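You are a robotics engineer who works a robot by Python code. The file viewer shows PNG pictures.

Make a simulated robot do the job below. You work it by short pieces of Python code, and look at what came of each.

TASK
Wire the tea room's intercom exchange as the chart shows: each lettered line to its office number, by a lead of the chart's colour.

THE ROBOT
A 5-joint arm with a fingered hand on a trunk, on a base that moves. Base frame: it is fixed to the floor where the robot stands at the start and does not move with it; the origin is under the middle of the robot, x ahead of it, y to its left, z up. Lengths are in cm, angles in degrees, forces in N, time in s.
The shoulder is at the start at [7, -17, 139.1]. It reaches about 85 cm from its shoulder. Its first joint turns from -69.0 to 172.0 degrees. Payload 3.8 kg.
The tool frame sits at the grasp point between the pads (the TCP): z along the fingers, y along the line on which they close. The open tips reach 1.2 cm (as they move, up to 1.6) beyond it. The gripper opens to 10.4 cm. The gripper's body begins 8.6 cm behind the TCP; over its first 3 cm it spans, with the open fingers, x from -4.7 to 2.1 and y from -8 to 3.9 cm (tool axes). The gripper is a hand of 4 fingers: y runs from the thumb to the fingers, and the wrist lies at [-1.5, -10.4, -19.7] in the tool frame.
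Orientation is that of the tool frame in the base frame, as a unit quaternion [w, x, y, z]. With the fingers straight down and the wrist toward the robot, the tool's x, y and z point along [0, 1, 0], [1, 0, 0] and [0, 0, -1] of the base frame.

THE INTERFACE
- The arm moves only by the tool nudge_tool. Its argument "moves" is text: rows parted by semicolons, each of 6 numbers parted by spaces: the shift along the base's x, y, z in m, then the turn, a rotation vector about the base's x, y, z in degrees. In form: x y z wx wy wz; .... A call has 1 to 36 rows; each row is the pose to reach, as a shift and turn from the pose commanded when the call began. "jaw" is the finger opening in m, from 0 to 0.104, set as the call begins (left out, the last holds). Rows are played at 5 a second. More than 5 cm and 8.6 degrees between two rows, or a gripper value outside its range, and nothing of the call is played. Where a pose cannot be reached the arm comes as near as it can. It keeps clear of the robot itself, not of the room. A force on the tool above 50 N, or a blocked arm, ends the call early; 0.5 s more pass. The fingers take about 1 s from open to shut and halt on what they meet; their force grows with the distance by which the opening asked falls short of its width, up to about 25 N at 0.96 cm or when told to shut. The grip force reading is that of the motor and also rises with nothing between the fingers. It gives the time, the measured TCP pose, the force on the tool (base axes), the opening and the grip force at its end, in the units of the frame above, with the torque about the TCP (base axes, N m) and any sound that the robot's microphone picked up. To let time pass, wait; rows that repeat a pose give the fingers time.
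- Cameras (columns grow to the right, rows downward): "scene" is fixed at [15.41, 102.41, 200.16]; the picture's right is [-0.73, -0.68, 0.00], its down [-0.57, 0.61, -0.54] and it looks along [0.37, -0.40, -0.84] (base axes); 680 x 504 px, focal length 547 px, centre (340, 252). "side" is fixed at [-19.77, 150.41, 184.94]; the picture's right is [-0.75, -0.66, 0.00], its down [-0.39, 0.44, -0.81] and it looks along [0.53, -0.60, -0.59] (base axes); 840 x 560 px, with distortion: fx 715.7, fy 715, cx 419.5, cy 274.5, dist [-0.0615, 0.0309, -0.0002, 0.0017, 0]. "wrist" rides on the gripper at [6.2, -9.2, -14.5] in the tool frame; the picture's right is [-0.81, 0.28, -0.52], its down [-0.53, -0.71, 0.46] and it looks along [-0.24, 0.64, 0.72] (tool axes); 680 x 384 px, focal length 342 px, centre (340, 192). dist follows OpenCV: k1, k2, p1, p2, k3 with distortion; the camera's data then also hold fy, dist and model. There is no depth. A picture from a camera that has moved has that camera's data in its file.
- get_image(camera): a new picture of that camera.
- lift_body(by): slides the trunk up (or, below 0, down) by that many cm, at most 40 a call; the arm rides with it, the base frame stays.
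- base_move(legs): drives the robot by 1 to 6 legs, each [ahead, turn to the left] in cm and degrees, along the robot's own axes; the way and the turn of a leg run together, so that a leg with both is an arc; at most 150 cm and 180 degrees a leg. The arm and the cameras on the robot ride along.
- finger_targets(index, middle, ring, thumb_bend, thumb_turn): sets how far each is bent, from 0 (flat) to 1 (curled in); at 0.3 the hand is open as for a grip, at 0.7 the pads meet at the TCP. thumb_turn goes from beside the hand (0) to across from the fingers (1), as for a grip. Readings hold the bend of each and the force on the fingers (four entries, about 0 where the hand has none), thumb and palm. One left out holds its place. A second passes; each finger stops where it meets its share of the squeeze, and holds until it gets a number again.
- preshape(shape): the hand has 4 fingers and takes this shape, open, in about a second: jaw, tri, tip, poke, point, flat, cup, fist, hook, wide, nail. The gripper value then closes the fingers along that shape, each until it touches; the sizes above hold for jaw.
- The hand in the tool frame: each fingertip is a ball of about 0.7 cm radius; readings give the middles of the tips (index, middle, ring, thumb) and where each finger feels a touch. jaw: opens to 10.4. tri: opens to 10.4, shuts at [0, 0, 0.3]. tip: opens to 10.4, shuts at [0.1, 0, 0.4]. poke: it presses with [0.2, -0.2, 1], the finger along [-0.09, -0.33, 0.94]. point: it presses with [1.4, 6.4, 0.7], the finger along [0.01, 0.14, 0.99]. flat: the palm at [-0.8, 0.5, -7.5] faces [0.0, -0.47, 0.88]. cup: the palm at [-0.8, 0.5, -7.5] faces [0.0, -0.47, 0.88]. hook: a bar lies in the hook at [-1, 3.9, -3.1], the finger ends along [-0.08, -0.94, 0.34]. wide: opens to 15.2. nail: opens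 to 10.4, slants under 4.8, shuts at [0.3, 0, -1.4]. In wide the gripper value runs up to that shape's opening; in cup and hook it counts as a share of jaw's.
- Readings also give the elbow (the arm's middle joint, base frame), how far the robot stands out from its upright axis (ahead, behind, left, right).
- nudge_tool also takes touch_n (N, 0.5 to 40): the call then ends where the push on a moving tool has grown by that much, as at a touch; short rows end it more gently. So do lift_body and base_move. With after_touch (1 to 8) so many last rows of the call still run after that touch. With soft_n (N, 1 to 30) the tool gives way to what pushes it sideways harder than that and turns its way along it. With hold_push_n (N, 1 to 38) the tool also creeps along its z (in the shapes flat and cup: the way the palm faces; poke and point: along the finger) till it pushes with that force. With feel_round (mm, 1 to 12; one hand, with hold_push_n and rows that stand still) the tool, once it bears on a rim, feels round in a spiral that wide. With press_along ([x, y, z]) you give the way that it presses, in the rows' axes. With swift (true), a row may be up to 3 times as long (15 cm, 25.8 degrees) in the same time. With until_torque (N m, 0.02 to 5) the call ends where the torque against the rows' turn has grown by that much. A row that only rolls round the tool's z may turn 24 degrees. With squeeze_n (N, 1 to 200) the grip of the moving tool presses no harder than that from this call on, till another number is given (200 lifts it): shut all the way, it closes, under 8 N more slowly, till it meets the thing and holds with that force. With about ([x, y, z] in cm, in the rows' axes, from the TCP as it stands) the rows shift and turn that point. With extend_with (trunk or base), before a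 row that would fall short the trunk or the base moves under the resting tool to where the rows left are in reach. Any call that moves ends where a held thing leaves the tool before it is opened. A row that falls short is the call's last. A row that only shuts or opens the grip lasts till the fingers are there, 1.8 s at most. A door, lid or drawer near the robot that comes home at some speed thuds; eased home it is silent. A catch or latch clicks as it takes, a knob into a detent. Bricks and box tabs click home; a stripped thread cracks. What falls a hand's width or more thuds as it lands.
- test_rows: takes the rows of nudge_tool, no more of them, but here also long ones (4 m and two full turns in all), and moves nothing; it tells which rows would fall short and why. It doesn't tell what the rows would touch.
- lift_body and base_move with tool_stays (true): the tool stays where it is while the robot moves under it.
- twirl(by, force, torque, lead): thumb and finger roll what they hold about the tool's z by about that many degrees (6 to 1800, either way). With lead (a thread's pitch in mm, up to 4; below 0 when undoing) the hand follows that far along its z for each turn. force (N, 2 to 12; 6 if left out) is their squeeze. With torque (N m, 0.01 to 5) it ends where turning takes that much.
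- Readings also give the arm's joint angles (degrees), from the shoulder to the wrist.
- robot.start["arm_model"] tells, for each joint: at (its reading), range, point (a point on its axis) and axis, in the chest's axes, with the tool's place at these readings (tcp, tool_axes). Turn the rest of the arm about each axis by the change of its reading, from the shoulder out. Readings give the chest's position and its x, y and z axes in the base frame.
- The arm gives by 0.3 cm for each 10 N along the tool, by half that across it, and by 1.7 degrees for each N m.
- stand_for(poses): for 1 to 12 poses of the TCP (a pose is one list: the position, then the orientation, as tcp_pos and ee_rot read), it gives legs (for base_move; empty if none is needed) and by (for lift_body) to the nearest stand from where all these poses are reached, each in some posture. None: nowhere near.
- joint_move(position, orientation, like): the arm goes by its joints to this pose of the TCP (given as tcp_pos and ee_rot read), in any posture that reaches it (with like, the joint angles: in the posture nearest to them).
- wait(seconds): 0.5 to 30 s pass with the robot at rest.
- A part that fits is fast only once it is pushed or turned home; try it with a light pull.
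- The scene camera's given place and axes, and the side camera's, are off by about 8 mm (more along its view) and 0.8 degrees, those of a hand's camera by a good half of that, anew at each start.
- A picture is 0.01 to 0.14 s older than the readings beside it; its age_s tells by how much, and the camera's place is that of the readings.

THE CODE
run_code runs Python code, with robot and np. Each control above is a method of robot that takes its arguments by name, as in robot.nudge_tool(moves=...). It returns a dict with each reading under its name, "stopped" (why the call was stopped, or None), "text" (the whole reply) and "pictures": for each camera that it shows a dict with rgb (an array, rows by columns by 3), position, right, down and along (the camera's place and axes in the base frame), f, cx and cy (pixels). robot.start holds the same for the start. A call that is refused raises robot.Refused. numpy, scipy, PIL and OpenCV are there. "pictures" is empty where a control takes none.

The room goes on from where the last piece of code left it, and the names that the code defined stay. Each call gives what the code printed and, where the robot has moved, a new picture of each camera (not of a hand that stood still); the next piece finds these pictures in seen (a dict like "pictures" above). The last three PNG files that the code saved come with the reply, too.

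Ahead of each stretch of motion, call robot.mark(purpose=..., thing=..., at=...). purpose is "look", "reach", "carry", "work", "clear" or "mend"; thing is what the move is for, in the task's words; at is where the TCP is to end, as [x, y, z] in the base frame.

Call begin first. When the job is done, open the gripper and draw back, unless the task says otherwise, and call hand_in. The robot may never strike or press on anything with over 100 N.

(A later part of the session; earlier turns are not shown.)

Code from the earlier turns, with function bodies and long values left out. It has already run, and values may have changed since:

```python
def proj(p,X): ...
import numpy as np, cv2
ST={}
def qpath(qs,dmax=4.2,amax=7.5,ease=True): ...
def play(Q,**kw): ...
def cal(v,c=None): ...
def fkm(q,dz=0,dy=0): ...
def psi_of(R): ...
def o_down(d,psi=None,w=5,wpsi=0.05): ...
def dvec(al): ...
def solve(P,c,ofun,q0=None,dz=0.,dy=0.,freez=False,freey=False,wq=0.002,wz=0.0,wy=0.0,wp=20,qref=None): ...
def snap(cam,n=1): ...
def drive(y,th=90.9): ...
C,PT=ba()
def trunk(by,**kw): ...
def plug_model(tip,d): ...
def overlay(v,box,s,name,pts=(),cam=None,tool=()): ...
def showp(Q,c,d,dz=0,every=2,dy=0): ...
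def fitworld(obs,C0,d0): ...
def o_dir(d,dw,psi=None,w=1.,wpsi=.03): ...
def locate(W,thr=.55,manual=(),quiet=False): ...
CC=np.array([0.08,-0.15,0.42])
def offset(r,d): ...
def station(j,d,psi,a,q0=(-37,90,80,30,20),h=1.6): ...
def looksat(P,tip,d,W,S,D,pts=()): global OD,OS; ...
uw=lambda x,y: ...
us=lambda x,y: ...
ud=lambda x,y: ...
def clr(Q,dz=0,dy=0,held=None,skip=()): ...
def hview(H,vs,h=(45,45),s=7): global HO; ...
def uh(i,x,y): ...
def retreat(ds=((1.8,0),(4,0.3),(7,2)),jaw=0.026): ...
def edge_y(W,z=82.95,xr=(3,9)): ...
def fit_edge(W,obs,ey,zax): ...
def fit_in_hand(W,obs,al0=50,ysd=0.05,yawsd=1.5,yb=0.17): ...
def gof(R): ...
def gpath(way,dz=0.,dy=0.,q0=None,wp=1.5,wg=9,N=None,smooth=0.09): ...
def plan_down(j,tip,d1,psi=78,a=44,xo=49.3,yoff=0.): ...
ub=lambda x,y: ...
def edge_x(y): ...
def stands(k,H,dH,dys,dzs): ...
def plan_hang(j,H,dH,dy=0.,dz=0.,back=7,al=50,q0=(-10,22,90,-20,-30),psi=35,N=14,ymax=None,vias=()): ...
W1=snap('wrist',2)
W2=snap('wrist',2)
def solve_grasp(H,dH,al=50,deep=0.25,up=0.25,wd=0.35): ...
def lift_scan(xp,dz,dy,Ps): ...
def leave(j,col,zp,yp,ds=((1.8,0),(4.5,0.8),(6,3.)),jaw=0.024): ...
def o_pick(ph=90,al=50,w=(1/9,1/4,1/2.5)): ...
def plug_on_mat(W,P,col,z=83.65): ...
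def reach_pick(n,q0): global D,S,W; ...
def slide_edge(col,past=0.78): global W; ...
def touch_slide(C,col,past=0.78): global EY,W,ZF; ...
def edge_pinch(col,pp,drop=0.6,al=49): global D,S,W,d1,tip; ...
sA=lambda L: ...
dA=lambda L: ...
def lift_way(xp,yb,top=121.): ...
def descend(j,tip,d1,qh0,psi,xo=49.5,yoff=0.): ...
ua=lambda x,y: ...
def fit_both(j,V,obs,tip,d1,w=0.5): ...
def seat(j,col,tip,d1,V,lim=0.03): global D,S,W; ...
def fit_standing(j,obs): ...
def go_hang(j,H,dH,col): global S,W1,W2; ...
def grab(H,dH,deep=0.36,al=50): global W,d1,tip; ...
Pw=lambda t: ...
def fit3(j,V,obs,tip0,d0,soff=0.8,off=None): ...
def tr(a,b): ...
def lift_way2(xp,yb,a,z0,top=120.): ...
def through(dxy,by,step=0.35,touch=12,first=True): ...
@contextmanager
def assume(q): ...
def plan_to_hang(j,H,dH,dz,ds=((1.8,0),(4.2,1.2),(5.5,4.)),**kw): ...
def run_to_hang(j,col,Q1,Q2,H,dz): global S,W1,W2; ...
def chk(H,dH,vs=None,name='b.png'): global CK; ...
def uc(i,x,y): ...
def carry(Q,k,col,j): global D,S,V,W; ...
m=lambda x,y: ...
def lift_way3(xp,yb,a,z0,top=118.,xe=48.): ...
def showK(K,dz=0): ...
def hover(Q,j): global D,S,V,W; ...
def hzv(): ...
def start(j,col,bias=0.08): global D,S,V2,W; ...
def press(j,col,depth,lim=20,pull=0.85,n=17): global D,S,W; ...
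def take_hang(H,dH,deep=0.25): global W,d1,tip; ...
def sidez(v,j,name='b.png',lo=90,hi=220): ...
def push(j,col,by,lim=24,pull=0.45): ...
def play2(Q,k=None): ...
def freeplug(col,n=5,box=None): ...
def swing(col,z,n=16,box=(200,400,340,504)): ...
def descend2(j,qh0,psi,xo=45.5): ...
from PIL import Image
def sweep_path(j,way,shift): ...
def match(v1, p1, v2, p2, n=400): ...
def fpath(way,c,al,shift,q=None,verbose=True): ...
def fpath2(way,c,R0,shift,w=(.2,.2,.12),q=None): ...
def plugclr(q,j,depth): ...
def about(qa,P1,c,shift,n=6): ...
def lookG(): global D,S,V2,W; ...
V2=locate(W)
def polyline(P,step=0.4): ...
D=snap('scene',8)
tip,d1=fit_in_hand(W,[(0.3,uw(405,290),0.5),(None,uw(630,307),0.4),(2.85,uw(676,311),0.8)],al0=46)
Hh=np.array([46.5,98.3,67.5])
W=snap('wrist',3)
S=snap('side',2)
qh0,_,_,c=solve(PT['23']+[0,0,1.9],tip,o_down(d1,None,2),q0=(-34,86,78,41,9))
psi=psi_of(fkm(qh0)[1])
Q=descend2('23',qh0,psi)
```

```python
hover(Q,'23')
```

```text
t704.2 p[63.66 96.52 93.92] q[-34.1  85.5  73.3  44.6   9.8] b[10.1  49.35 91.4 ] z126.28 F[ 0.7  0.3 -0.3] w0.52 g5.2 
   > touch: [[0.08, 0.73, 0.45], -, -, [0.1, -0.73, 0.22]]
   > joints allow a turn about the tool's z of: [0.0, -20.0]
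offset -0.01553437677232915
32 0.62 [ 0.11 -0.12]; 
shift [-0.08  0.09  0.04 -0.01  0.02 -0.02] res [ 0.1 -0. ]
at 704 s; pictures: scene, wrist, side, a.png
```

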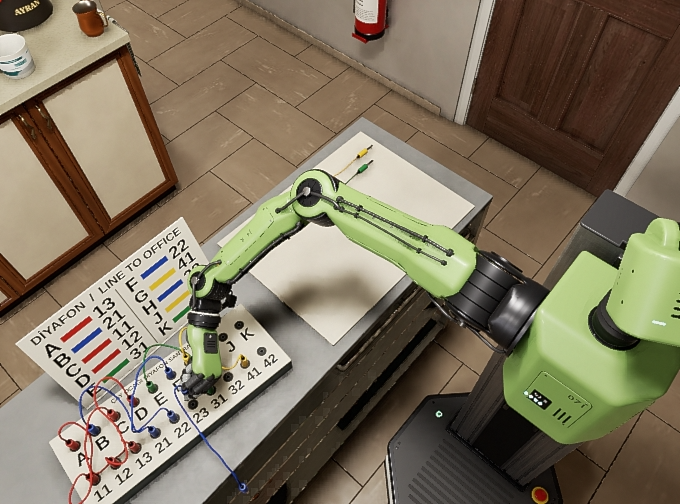

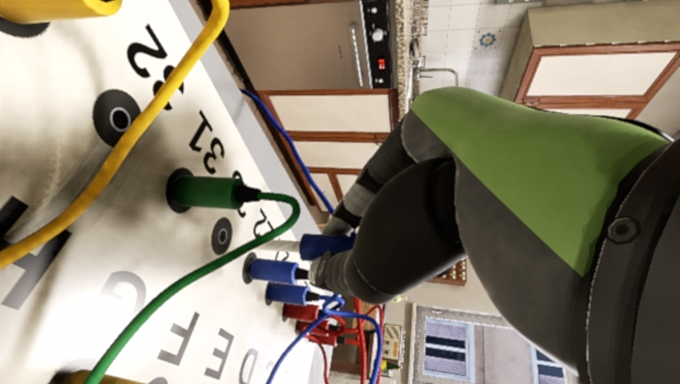

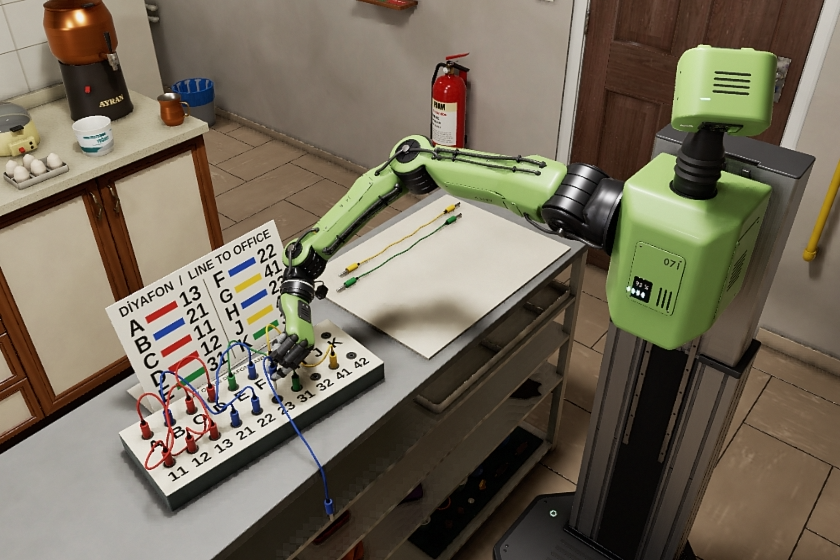

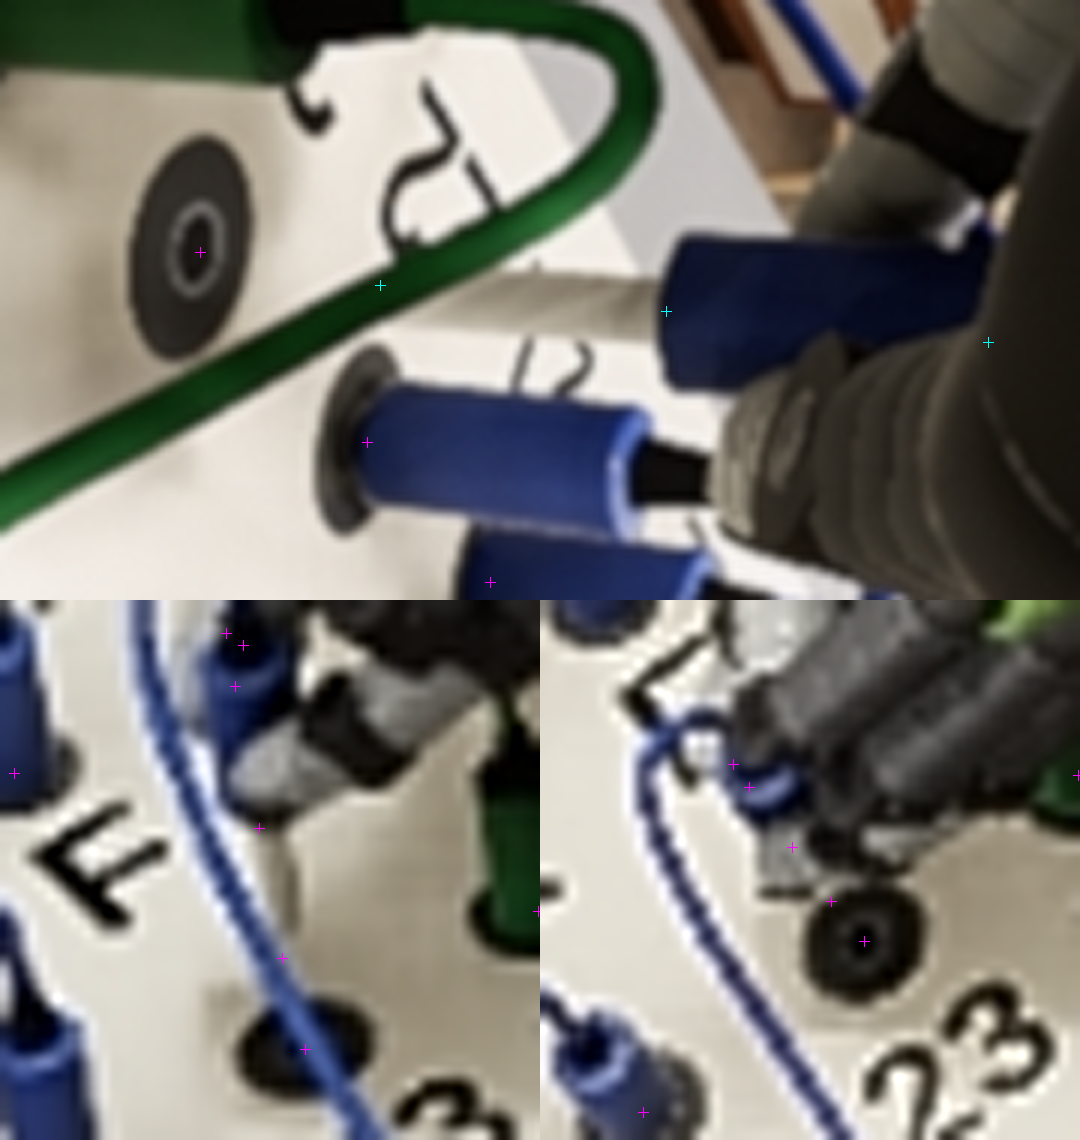

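```python
V=locate(W,manual=[('23',uw(196,248))])
obs=[(V,0.3,uw(405,290),0.7),(V,None,uw(620,308),0.4),(V,2.85,uw(676,311),0.8),(V,None,uw(850,322),1.0),(S,0.3,us(290,915),1.0),(S,None,us(278,865),0.5),(S,5.85,us(247,658),0.5),(D,5.85,ud(762,775),0.7)]
t3,d3=fit3('23',V,obs,tip,d1)
t2,d2=fit_both('23',V,obs,tip,d1)
print(t3,t2)
```

```text
32 0.62 [ 0.11 -0.12]; 
shift [-0.04  0.04  0.11  0.02  0.01 -0.03] res [ 0.2  0.2 -0.  -0.1]
alpha 50.7 yaw -7.1 pinch s=4.34 perp 0.26 side off [ 0.04 -0.33] res [ 0.5  0.6 -0.3 -0.6 -0.   0.2 -0.1 -0.4  0.4 -0.4  0.6 -0.6 -0.6  0.3  1.3  0.1  0.1 -0.4]
world d [ 0.04 -0.02 -1.  ] tip rel jack [ 0.37 -0.36  2.18]
tip [ 3.57 -0.59  2.86] d [ 0.77 -0.13  0.63] alpha 50.7 yaw -7.5 len 4.18 off [ 0.13 -0.08 -0.18] res [ 0.7  0.7 -0.6 -0.4 -0.2 -0.1 -0.2 -0.2  0.2 -0.4  1.4 -0.6 -0.4 -1.3  0.9  0.2  0.1 -0.2]
alpha 48.9 yaw -4.5 along 0.17 offset -0.02 y -0.03 ct [0.08 0.09 0.33] res [ 1.9 -0.4 -0.4 -2.   0.1  1.  -0.5 -3. ]
[ 0.04 -0.03 -1.  ] [ 0.38 -0.37  2.19]
[-0.    0.02 -1.  ] [0.16 0.07 2.01]
[ 3.57 -0.58  2.87] [ 3.52 -0.44  3.07]
at 704 s; pictures: none, as the robot has not moved
```

```python
S=snap('side',12);D=snap('scene',12)
tw=[V['tp']+V['tR']@ST['tips'][i] for i in (0,3)]
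def circ(c,v,r=0.7):
    cc=cal(v); a=np.array(cc['right']); b=np.array(cc['down']); t=np.linspace(0,2*np.pi,12,endpoint=False)
    return c+r*(np.cos(t)[:,None]*a+np.sin(t)[:,None]*b)
ims=[]
for v,o in ((S,OS),(D,OD)):
    P=np.vstack([circ(t,v) for t in tw]+[V['tp']+plug_model(t3,d3)@V['tR'].T])
    im=overlay(v,(o[0]+5,o[1]-5,o[0]+40,o[1]+38),24,None,pts=P); ims.append((255*(im/255.)**0.7).astype('uint8'))
Image.fromarray(np.hstack(ims)).save('b.png')
print(ST['tips'][[0,3]],ST['touch'])
```

```text
[[ 0.17  1.12  0.47]
 [-0.01 -1.28  0.2 ]] [[0.08, 0.73, 0.45], None, None, [0.1, -0.73, 0.22]]
at 704 s; pictures: b.png
```

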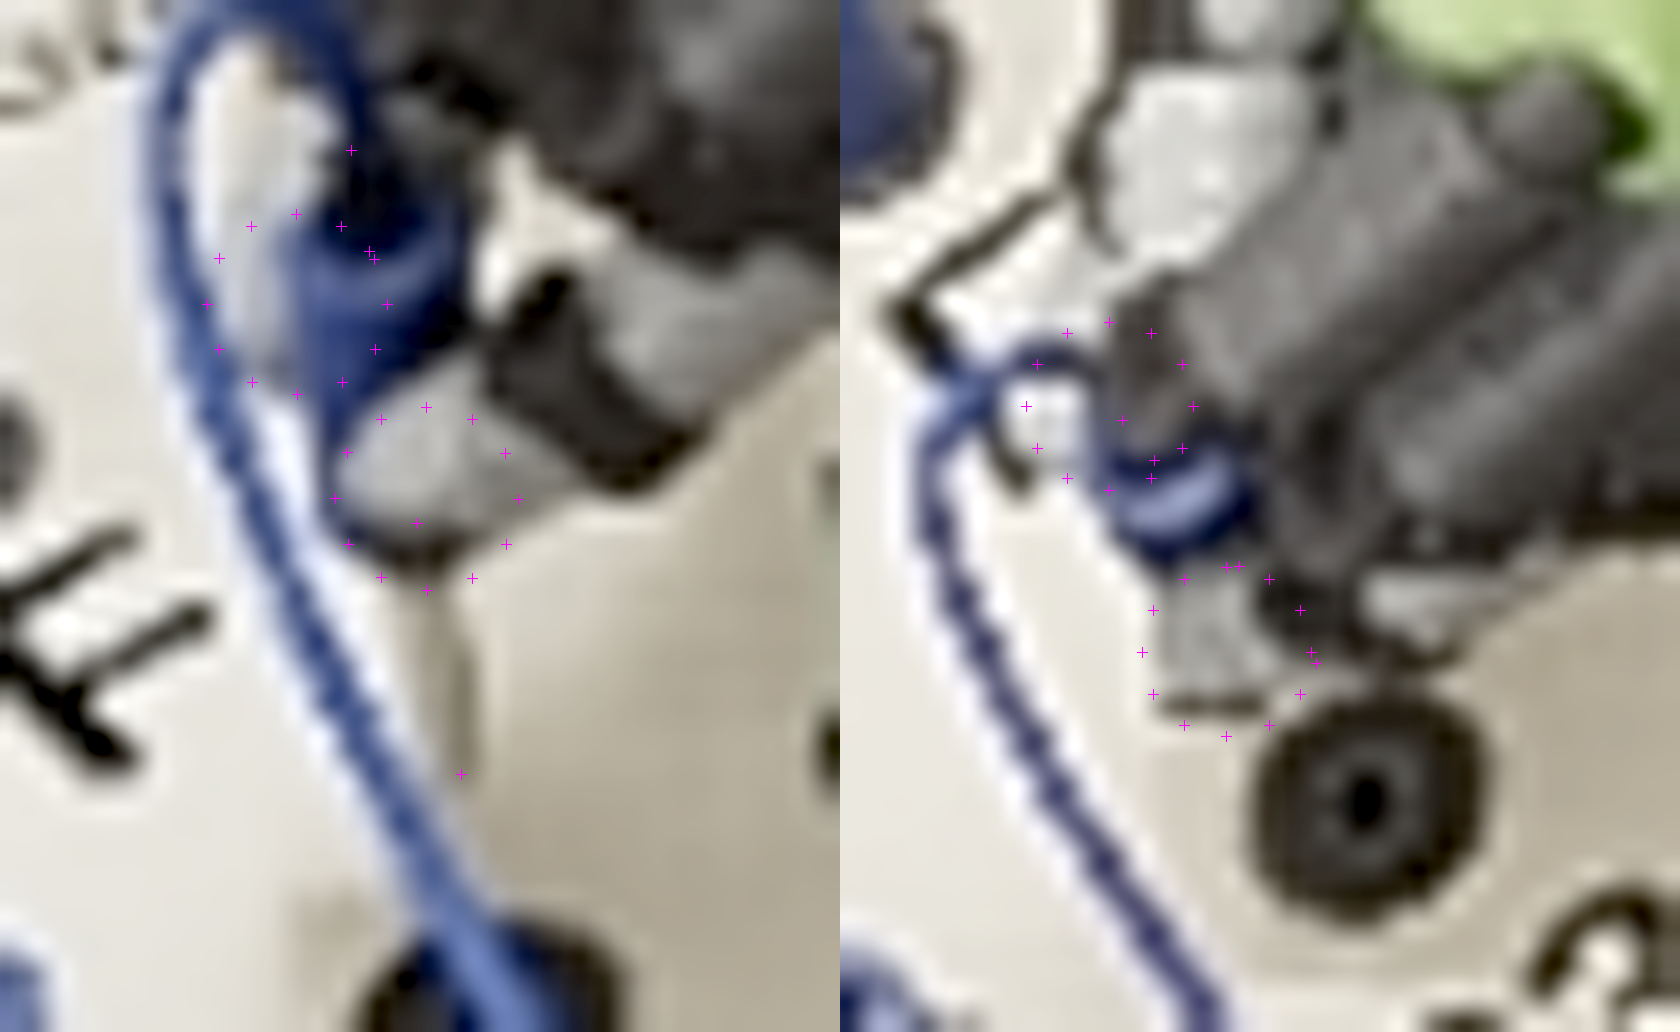

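```python
tip=(t3+t2)/2; d1=(d3+d2)/np.linalg.norm(d3+d2)
start('23','blue',bias=0.03)
```

```text
enter [-32.   79.1  77.8  32.8   9.8] 0.003 psi 73
t705.9 p[63.42 96.72 90.93] q[-32.   79.1  77.8  32.8   9.6] b[10.1  49.35 91.4 ] z126.29 F[ 0.  -0.2  0.4] w0.52 g5.3 
   > touch: [[0.21, 0.67, 0.41], -, -, [0.09, -0.62, 0.29]]
   > joints allow a turn about the tool's z of: [0.0, 0.0]
tip rel. jack [-0.09 -0.01 -0.75] offset -0.08
{'panel': (1.5, 0, 4), '31': (0.8, 0, 5), 'soft': (-0.7, 0, 5)}
32 0.68 [ 0.13 -0.15]; 
shift [-0.09  0.09  0.05 -0.02  0.01 -0.02] res [ 0.1 -0. ]
at 706 s; pictures: scene, wrist, side, a.png
```

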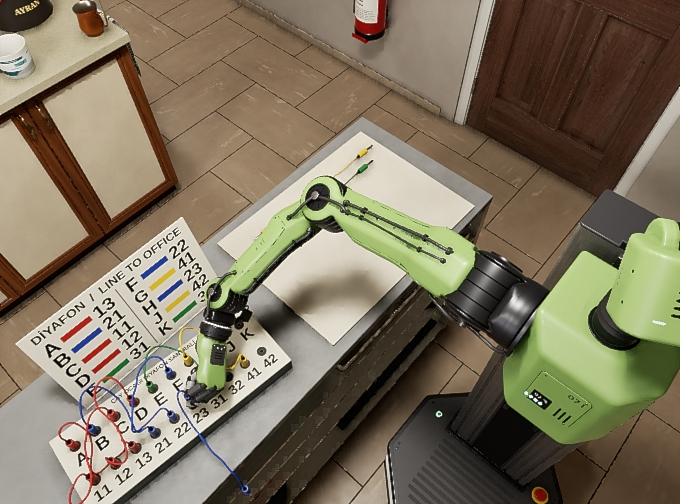

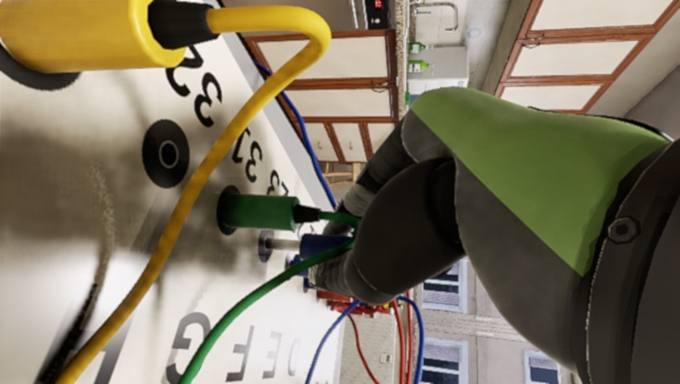

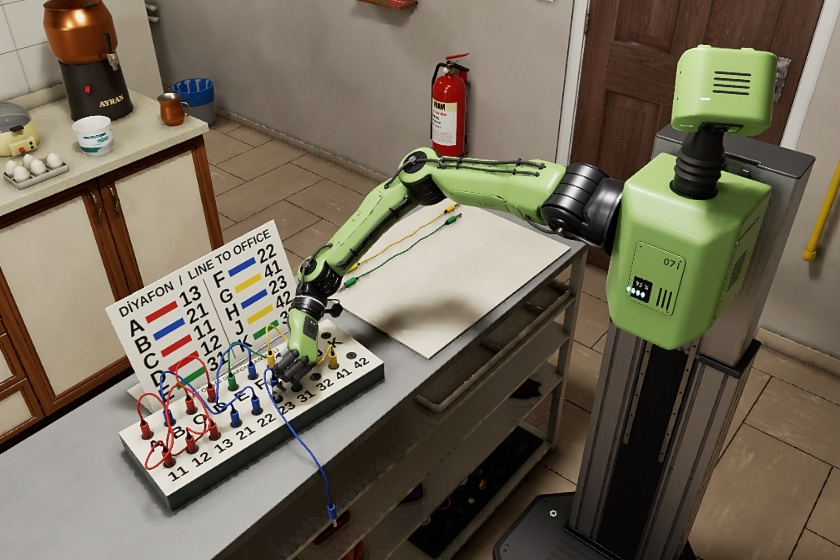

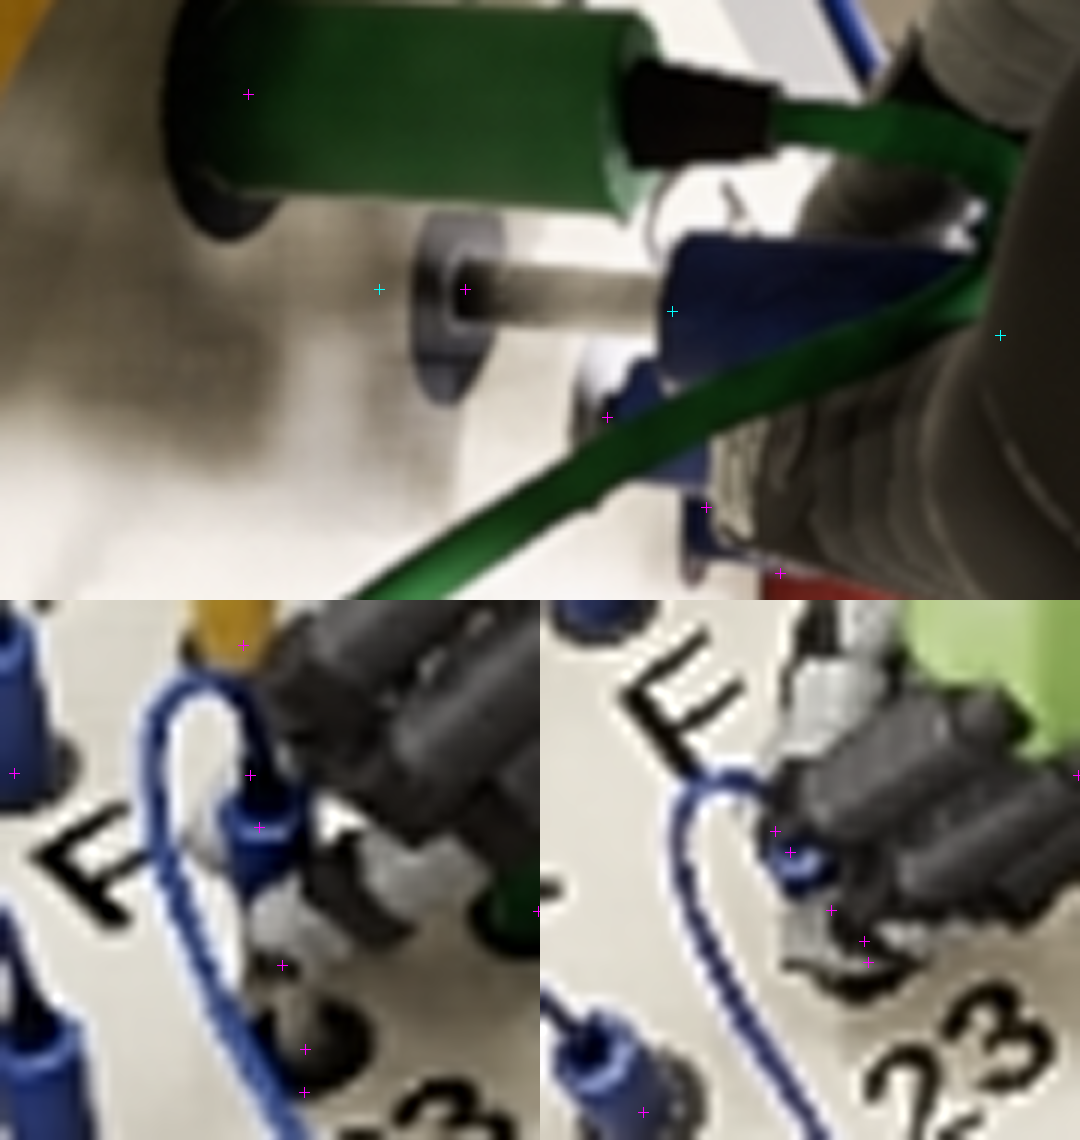

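```python
T,dT=fit_standing('23',[(V2,None,uw(500,296),0.5),(V2,None,uw(630,306),0.4),(V2,2.85,uw(676,311),0.8),(S,5.85,us(267,810),0.5)])
lean=np.degrees(np.arcsin(np.linalg.norm(dT[:2])))
if lean<2.6:
    r=trunk(-0.65,touch_n=6); print('offset',offset(r,d1))
    ok=press('23','blue',1.4,lim=17,pull=0.55)
```

```text
depth 0.80 lean deg [ 0.85 -1.49] [-0.3  0.2  0.  -0.1  0.1  0.1  0.3  0. ]
t707.0 p[63.38 96.83 90.5 ] q[-32.   79.5  77.6  33.2   9.9] b[10.1  49.35 91.4 ] z125.37 F[0.3 0.5 5.8] w0.53 g5.7 
   > touch: [[0.1, 0.71, 0.38], -, -, [-0.06, -0.75, 0.35]]
offset -0.16132090927019466
t707.7 p[63.39 96.83 90.46] q[-32.   79.4  77.6  33.2   9.9] b[10.1  49.35 91.4 ] z125.39 F[1.  0.6 2.6] w0.51 g16.8 
   > mean force: [-0.17, 0.23, 4.07]
   > touch: [[0.13, 0.78, 0.4], -, -, [-0.16, -0.65, 0.29]]
   > joints allow a turn about the tool's z of: [0.0, 0.0]
offset -0.06914950370983919
t709.7 p[63.5  97.05 88.53] q[-31.9  79.6  77.7  33.2  10. ] b[10.1  49.35 91.4 ] z123.30 F[ 1.8  0.1 14.7] w0.55 g16.4 
   > touch: [[0.16, 0.77, 0.45], -, -, [-0.2, -0.59, 0.2]]
   > heard: snap
t710.9 p[63.57 96.88 88.89] q[-32.2  79.2  77.8  32.9   9.7] b[10.1  49.36 91.5 ] z124.33 F[ -2.    1.  -11.3] w0.54 g16.6 
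   > touch: [[0.11, 0.84, 0.36], -, -, [-0.03, -0.71, 0.3]]
pull 11.3 N
at 711 s; pictures: scene, wrist, side, a.png
```

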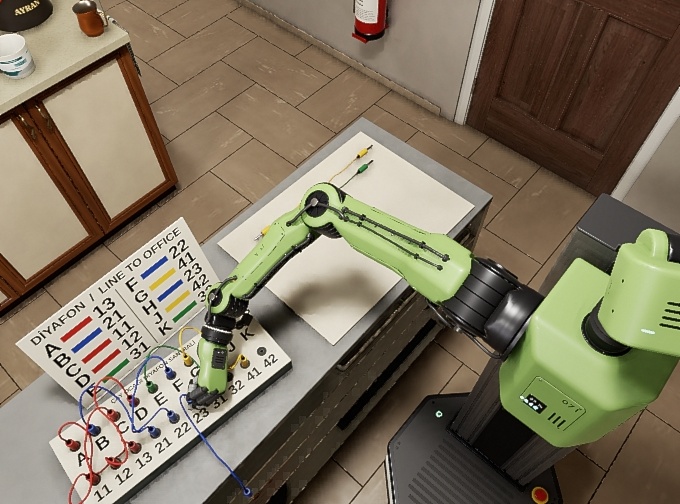

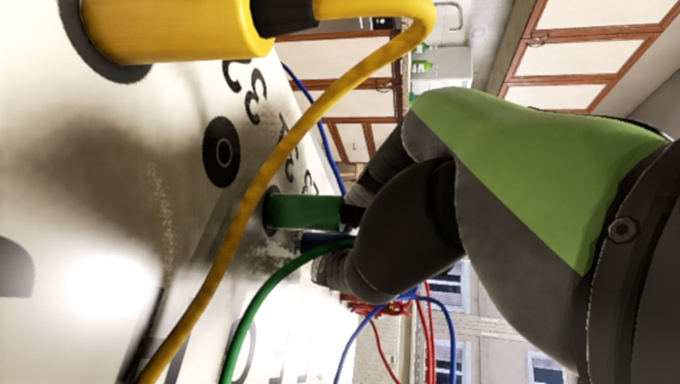

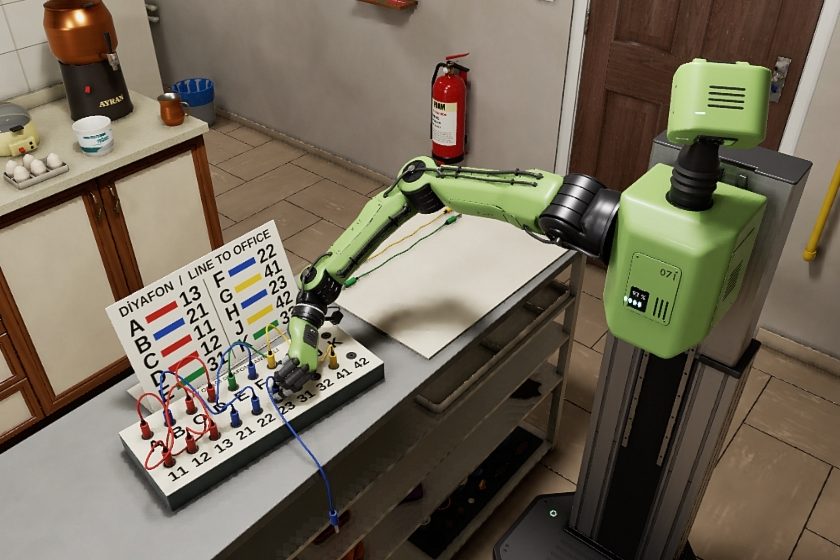

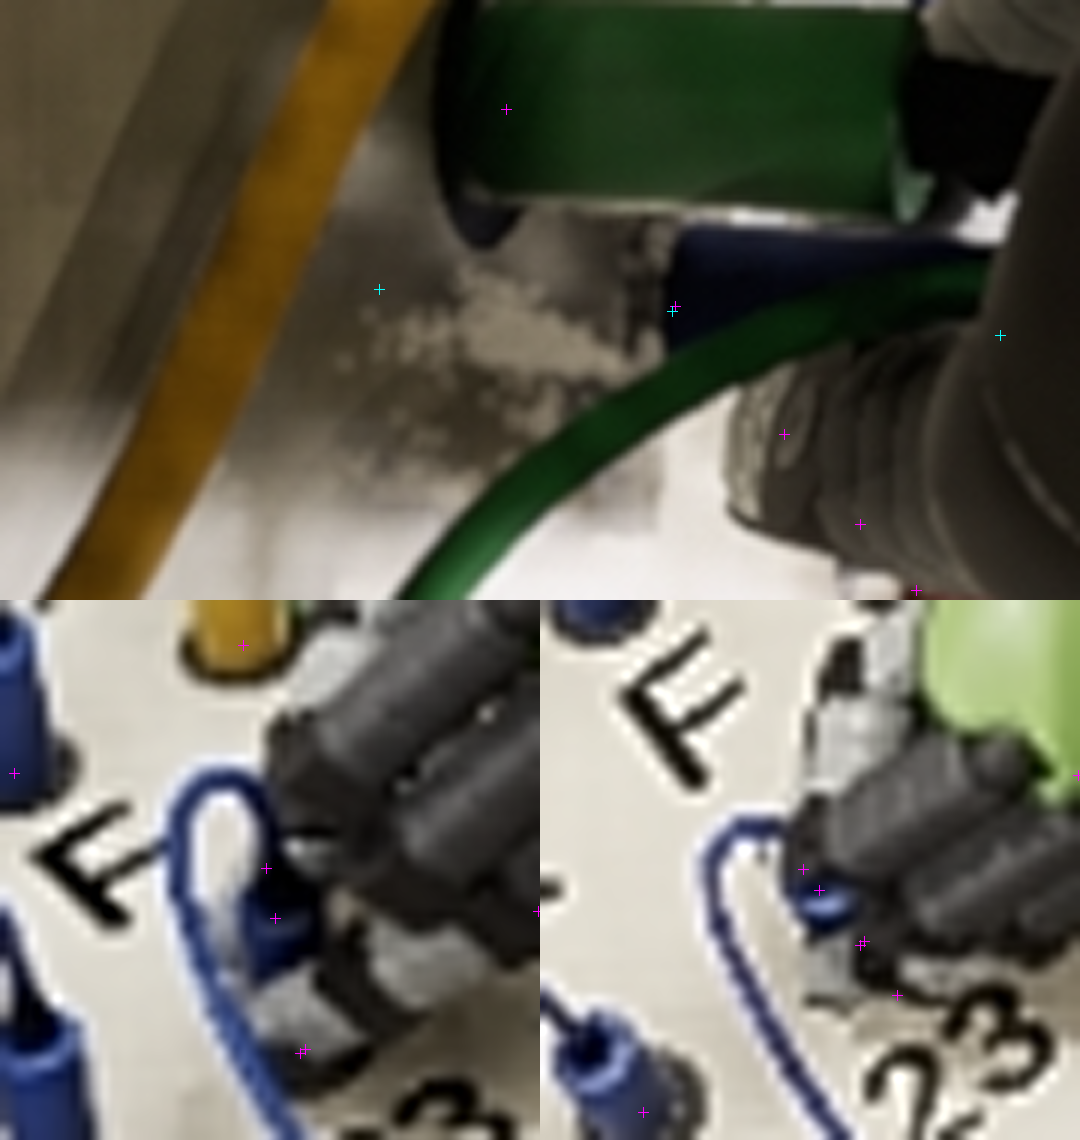

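```python
S=snap('side',6);D=snap('scene',6)
H=np.array([46.2,99.5,67.3]); dH=np.array([0,0,-1.])
chk(H,dH,[S,D])
stands('H',H,dH,[0],[5,7,9,11])
```

```text
0 5 H [ -3  17  65  -4 -44] psi 37 c 0.0 {'table': (1.1, 0, 4)} | H [-42  82  54  67  -4] psi 84 c 0.0 {'panel': (2.0, 0, 2), 'soft': (-0.0, 0, 4)}
0 7 H [  0  16  57   1 -45] psi 37 c 0.0 {'table': (1.1, 0, 4)} | H [-41  79  57  61  -3] psi 79 c 0.0 {'panel': (2.0, 0, 2), 'soft': (0.1, 0, 1)}
0 9 H [  3  15  48   6 -46] psi 37 c 0.0 {'table': (1.1, 0, 4)} | H [-40  76  59  55  -3] psi 74 c 0.0 {'panel': (2.0, 0, 2), 'soft': (0.0, 0, 1)}
0 11 H [  8  14  36  14 -47] psi 37 c 0.0 {'table': (1.1, 0, 4)} | H [-39  73  61  49  -3] psi 69 c 0.0 {'panel': (2.0, 0, 2), 'soft': (-0.1, 0, 1)}
at 711 s; pictures: b.png
```

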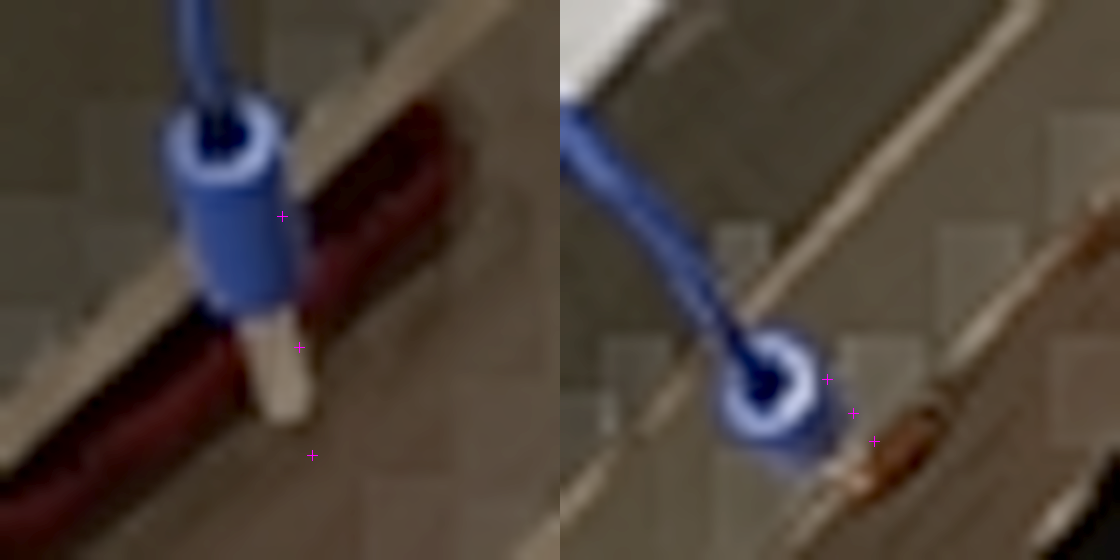

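```python
obsS=[(S,5.85,uc(0,222,138),1.0),(S,0.3,uc(0,287,400),1.0),(D,5.85,uc(1,768,383),1.0),(D,0.3,uc(1,850,485),1.5)]
H,dH=fitworld(obsS,H,dH)
qs=retreat(((1.2,1.0),(2.2,3.2),(3.2,6.0)))
for q in qs:
    p,R=fkm(q); print(np.round(q),np.round(p+R@CC,1),'psi %.0f'%psi_of(R),clr([q]))
dz=8
with assume(qs[-1]):
    # test the way to the hanging plug from the raised trunk
    qg,_,_,c=solve(H,CC,o_dir(dvec(50),dH,35,1,0.01),q0=(0,16,55,0,-45),dz=dz); print(np.round(qg),c,clr([qg],dz))
```

```text
centre [ 46.05 100.27  69.92] dir [-0.11 -0.   -0.99] sd [0.21 0.15 0.44 0.04 0.05 0.3 ] res [ 0.1 -0.2  0.2  0.3 -0.1  0.2 -0.3 -0.4 -0.   0.4  0. ]
[-32.  79.  78.  33.  10.] [63.8 97.1 88.5] psi 73 {'panel': (1.6, 0, 4), '31': (0.9, 0, 5), '23': (0.4, 0, 0), 'soft': (-0.9, 0, 5)}
[-34.  83.  74.  44.   9.] [63.5 96.2 90.3] psi 81 {'panel': (3.3, 0, 4), '23': (0.3, 0, 0), 'soft': (-0.1, 0, 4)}
[-35.  87.  69.  57.   9.] [63.3 95.5 93.1] psi 91 {'soft': (1.5, 0, 4)}
[-35.  90.  64.  69.   9.] [63.  94.7 96.6] psi 100 {'soft': (3.5, 0, 1)}
[ -0.  17.  63.  -7. -36.] 0.000406154632404918 {'table': (1.3, 0, 4)}
at 711 s; pictures: none, as the robot has not moved
```

```python
Q1=qpath(qs,dmax=2.4)
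robot.mark(purpose='clear',thing='blue plug in 23',at=[float(v) for v in fkm(Q1[-1],10)[0]])
r=play([ST['q'].copy()]*2+list(Q1),jaw=0.028); assert not r['stopped']
trunk(10)
go_hang('23',H,dH,'blue')
D=snap('scene',3); chk(H,dH,[S,D])
```

```text
t714.1 p[62.94 94.44 97.23] q[-34.1  90.3  64.1  68.7   9.3] b[10.1  49.35 91.4 ] z124.30 F[-0.9 -0.8 -0.4] w3.00 g0.1 
   > joints allow a turn about the tool's z of: [0.0, -10.0]
t715.8 p[ 62.99  94.49 107.14] q[-34.2  90.3  64.2  68.6   9.2] b[10.1  49.35 91.4 ] z134.31 F[-0.1 -0.5  0.5] w3.00 g0.0 
grasp [  2.  16.  56.  -2. -37.] psi 35 0.0 {'table': (1.3, 0, 4)} pre [ -9.  15.  81. -16. -36.] 0.32 {} {}
14 {'table': (3.0, 7, 4), 'panel': (2.8, 4, 18), 'soft': (3.5, 2, 5)}
stop at 8 of 14 [44.9 91.  86.6]
t718.1 p[44.83 91.12 86.83] q[-30.4  38.6  93.6  19.4 -12.3] b[10.1  49.35 91.4 ] z134.32 F[1.1 0.  0.3] w3.00 g0.0 
   > joints allow a turn about the tool's z of: [0.0, 0.0]
t719.6 p[41.88 97.22 75.28] q[ -9.1  15.6  80.7 -15.7 -36. ] b[10.1  49.35 91.4 ] z134.32 F[ 0.3 -0.2  0.6] w3.00 g0.1 
   > joints allow a turn about the tool's z of: [0.0, 0.0]
at 720 s; pictures: scene, wrist, side, a.png, b.png
```

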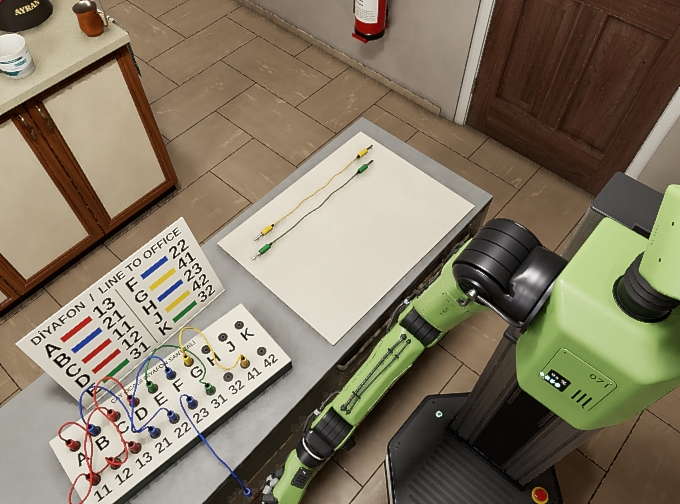

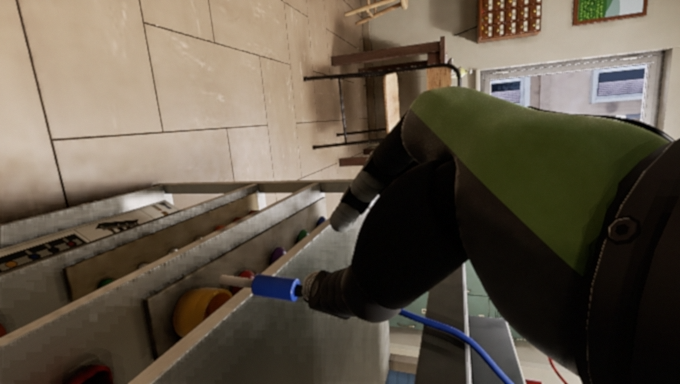

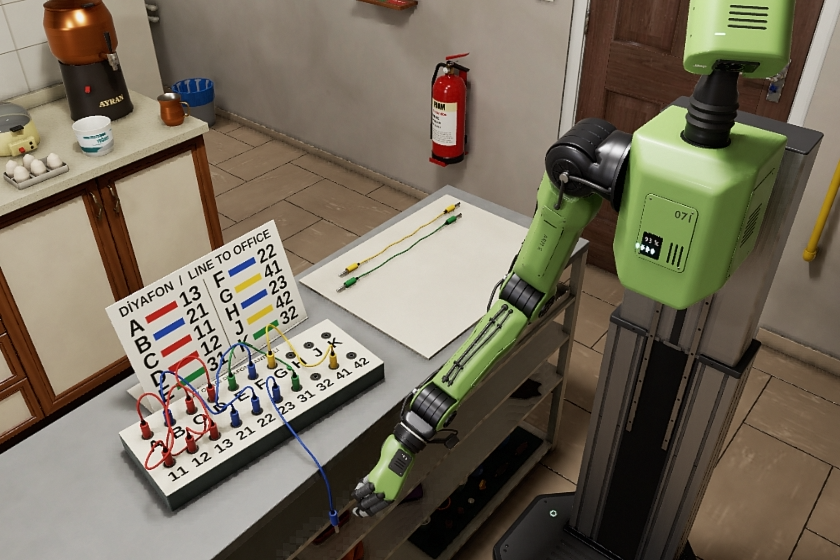

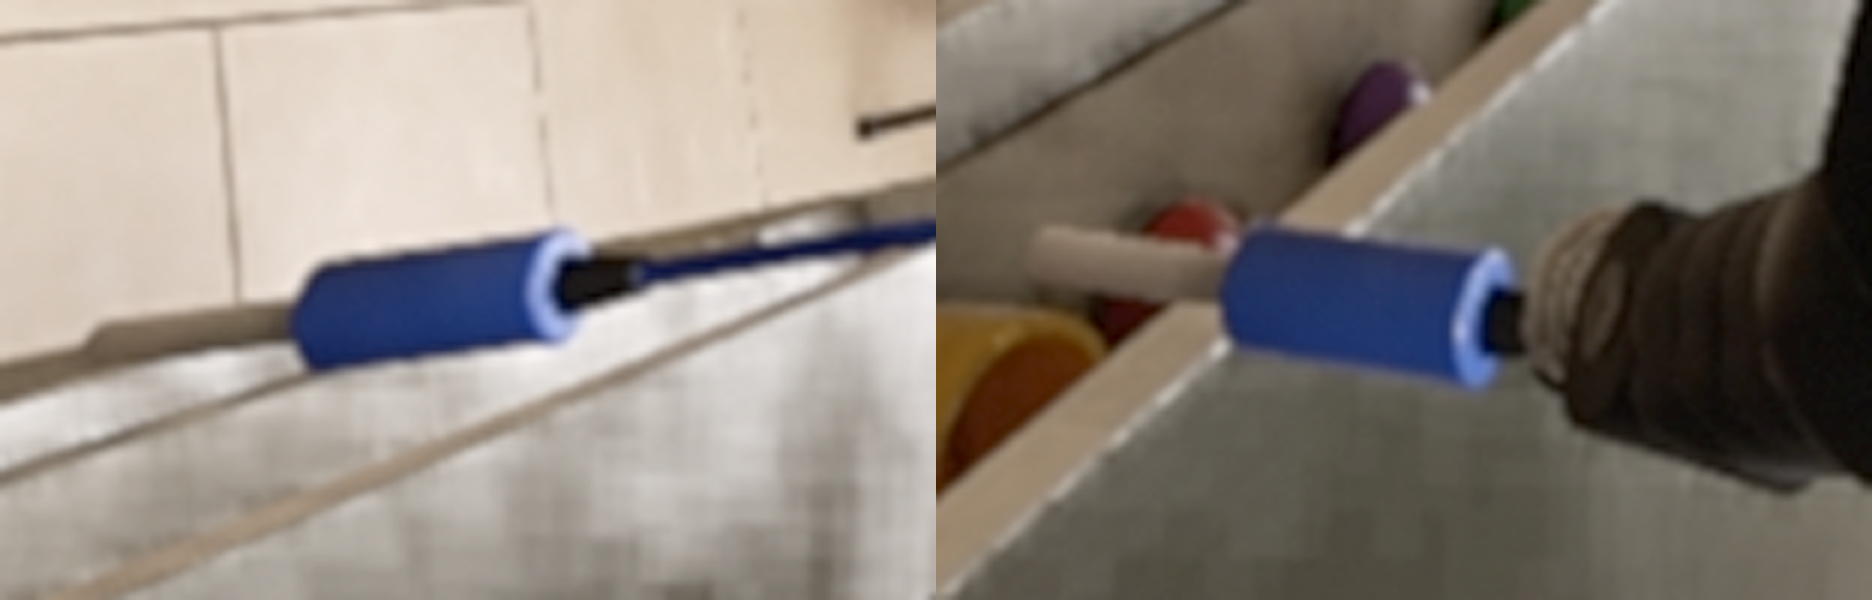

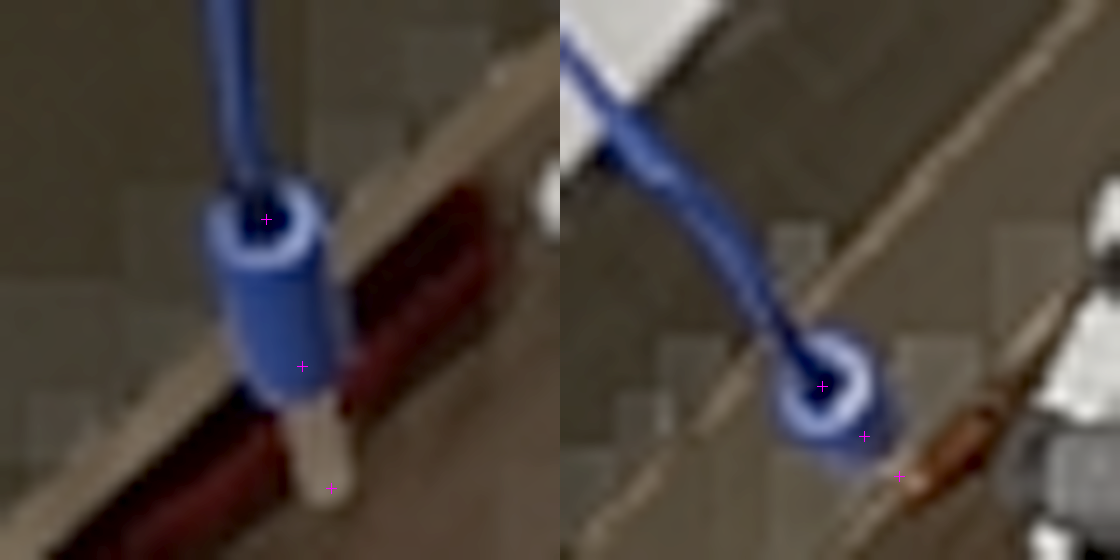

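```python
obsH=[(W1,0.3,uh(0,115,345),1.0),(W1,2.85,uh(0,320,318),0.8),(W1,5.85,uh(0,558,285),0.5),
      (W2,0.3,uh(1,1056,255),0.5),(W2,2.85,uh(1,1250,283),0.8),(W2,5.85,uh(1,1485,318),0.5)]
obsS=[(S,5.85,uc(0,264,222),1.2),(S,0.3,uc(0,326,482),1.2)]
H,dH=fitworld(obsH+obsS,H,dH)
qg,qm=solve_grasp(H,dH,deep=0.2)
robot.mark(purpose='reach',thing='blue lead, free plug',at=[float(v) for v in fkm(qg)[0]])
r=play(qpath([ST['q'],qm],dmax=1.6))
W3=snap('wrist',3)
hview(H,[W3],h=(110,60),s=6)
print(HO, [ (proj(cal(W3),(H+(4.35-s)*dH)[None])[0]-np.array(HO[0][:2])+0.5)*6 for s in (0.3,2.85,5.85)])
```

```text
centre [ 45.95 100.08  69.53] dir [-0.07 -0.04 -1.  ] sd [0.03 0.07 0.04 0.04 0.01 0.3 ] res [-1.5  0.1 -1.5  0.2 -1.6  0.7  1.5 -0.   0.3 -0.2  2.1 -0.5  1.2  0.9  1.3  0.2 -0.1 -0.1  0. ]
[  2.6  15.5  55.4  -3.1 -40.1] psi 34 0.129 [ 0.77 -0.01  0.64] {'table': (1.2, 0, 4)} [ -2.   15.5  65.7  -8.9 -39.3]
t720.8 p[44.48 99.02 72.1 ] q[ -2.2  15.5  66.   -9.1 -39.1] b[10.1  49.35 91.4 ] z134.41 F[ 0.6  0.2 -0.2] w3.00 g0.0 
   > joints allow a turn about the tool's z of: [0.0, 0.0]
[(195, 203, 6, 0)] [array([303.01, 301.93]), array([525.1 , 341.18]), array([807.05, 391.  ])]
at 721 s; pictures: scene, wrist, side, a.png
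```

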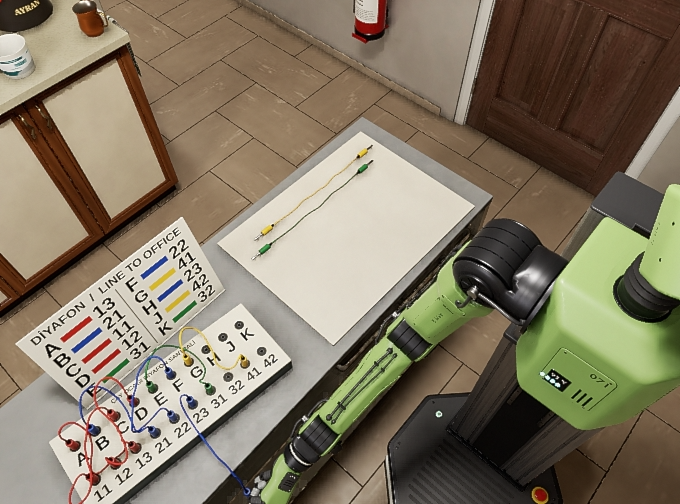

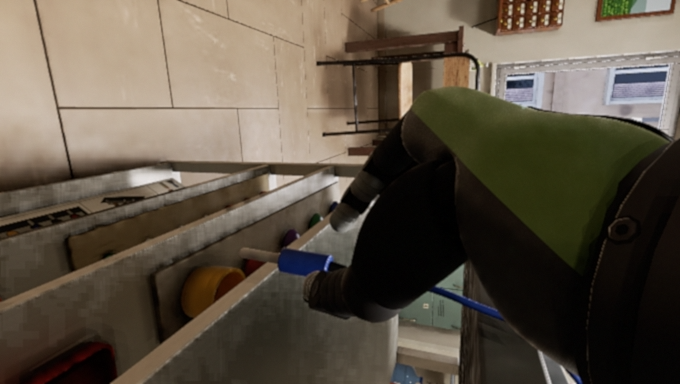

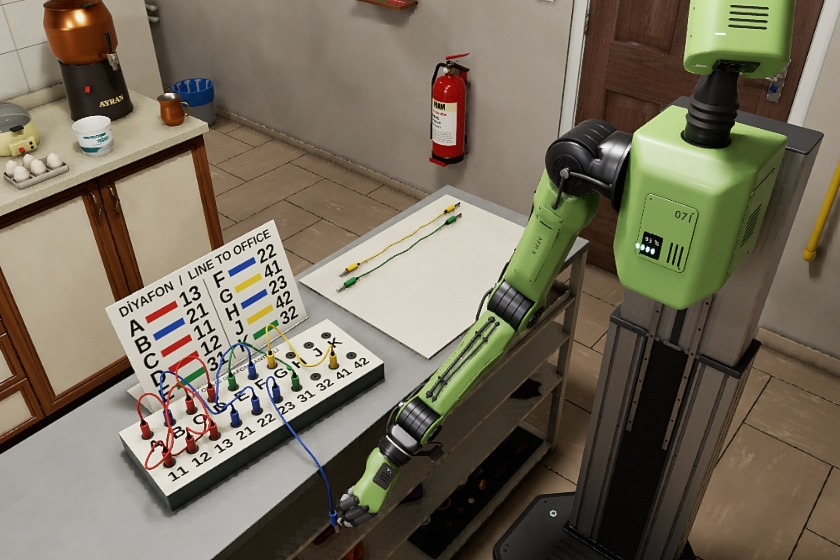

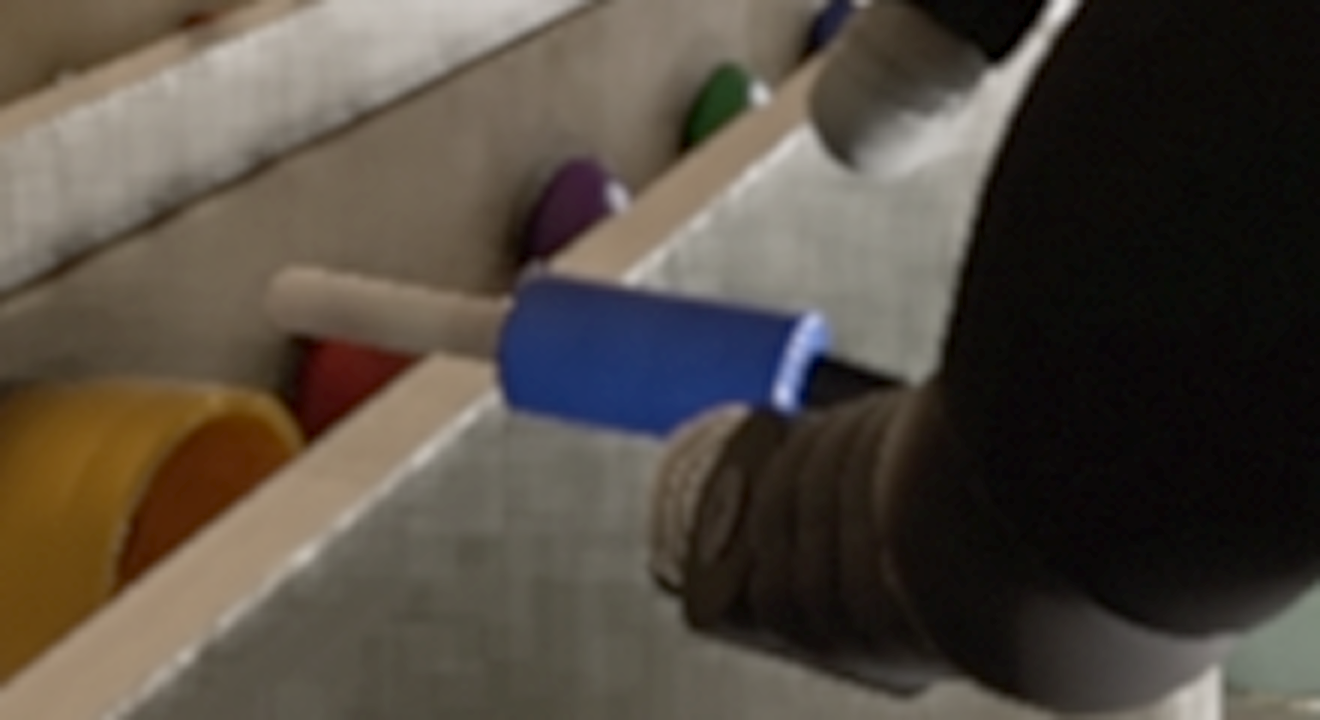

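```python
obs3=[(W3,0.3,uh(0,298,300),0.4),(W3,2.85,uh(0,522,342),0.6),(W3,5.85,uh(0,803,388),0.7)]
H,dH=fitworld(obsH+obsS+obs3,H,dH)
take_hang(H,dH,deep=0.22)
```

```text
centre [ 45.95 100.1   69.51] dir [-0.07 -0.05 -1.  ] sd [0.03 0.06 0.04 0.02 0.01 0.3 ] res [-1.9  0.1 -1.8  0.2 -1.8  1.   0.7 -0.2  0.  -0.3  1.8 -0.8  1.1  1.1  1.3  0.3  0.8  0.4  0.2 -0.5  0.5  0.4 -0.   0.   0. ]
[  3.   15.4  55.   -3.8 -40.1] psi 33 0.022 [ 0.77 -0.    0.64] {'table': (1.2, 0, 4)} [ -1.6  15.3  65.3  -9.7 -39.4]
t721.7 p[ 45.93 100.1   69.95] q[  3.   15.4  55.   -4.  -40.1] b[10.1  49.35 91.4 ] z134.32 F[ 0.  -0.7  0. ] w3.00 g0.0 
   > joints allow a turn about the tool's z of: [0.0, 0.0]
t723.6 p[ 45.93 100.07  69.97] q[  3.   15.4  55.   -4.1 -40.1] b[10.1  49.35 91.4 ] z134.32 F[ 1.   0.2 -0.1] w1.23 g5.7 
   > mean force: [0.26, 0.12, 0.09]
   > touch: [[0.03, 0.7, 0.38], -, -, [0.01, -0.7, 0.29]]
   > joints allow a turn about the tool's z of: [0.0, 0.0]
offset 0.03529105126852166 [[ 0.07  1.15  0.36]
 [-0.02 -1.24  0.28]]
at 724 s; pictures: scene, wrist, side, a.png
```

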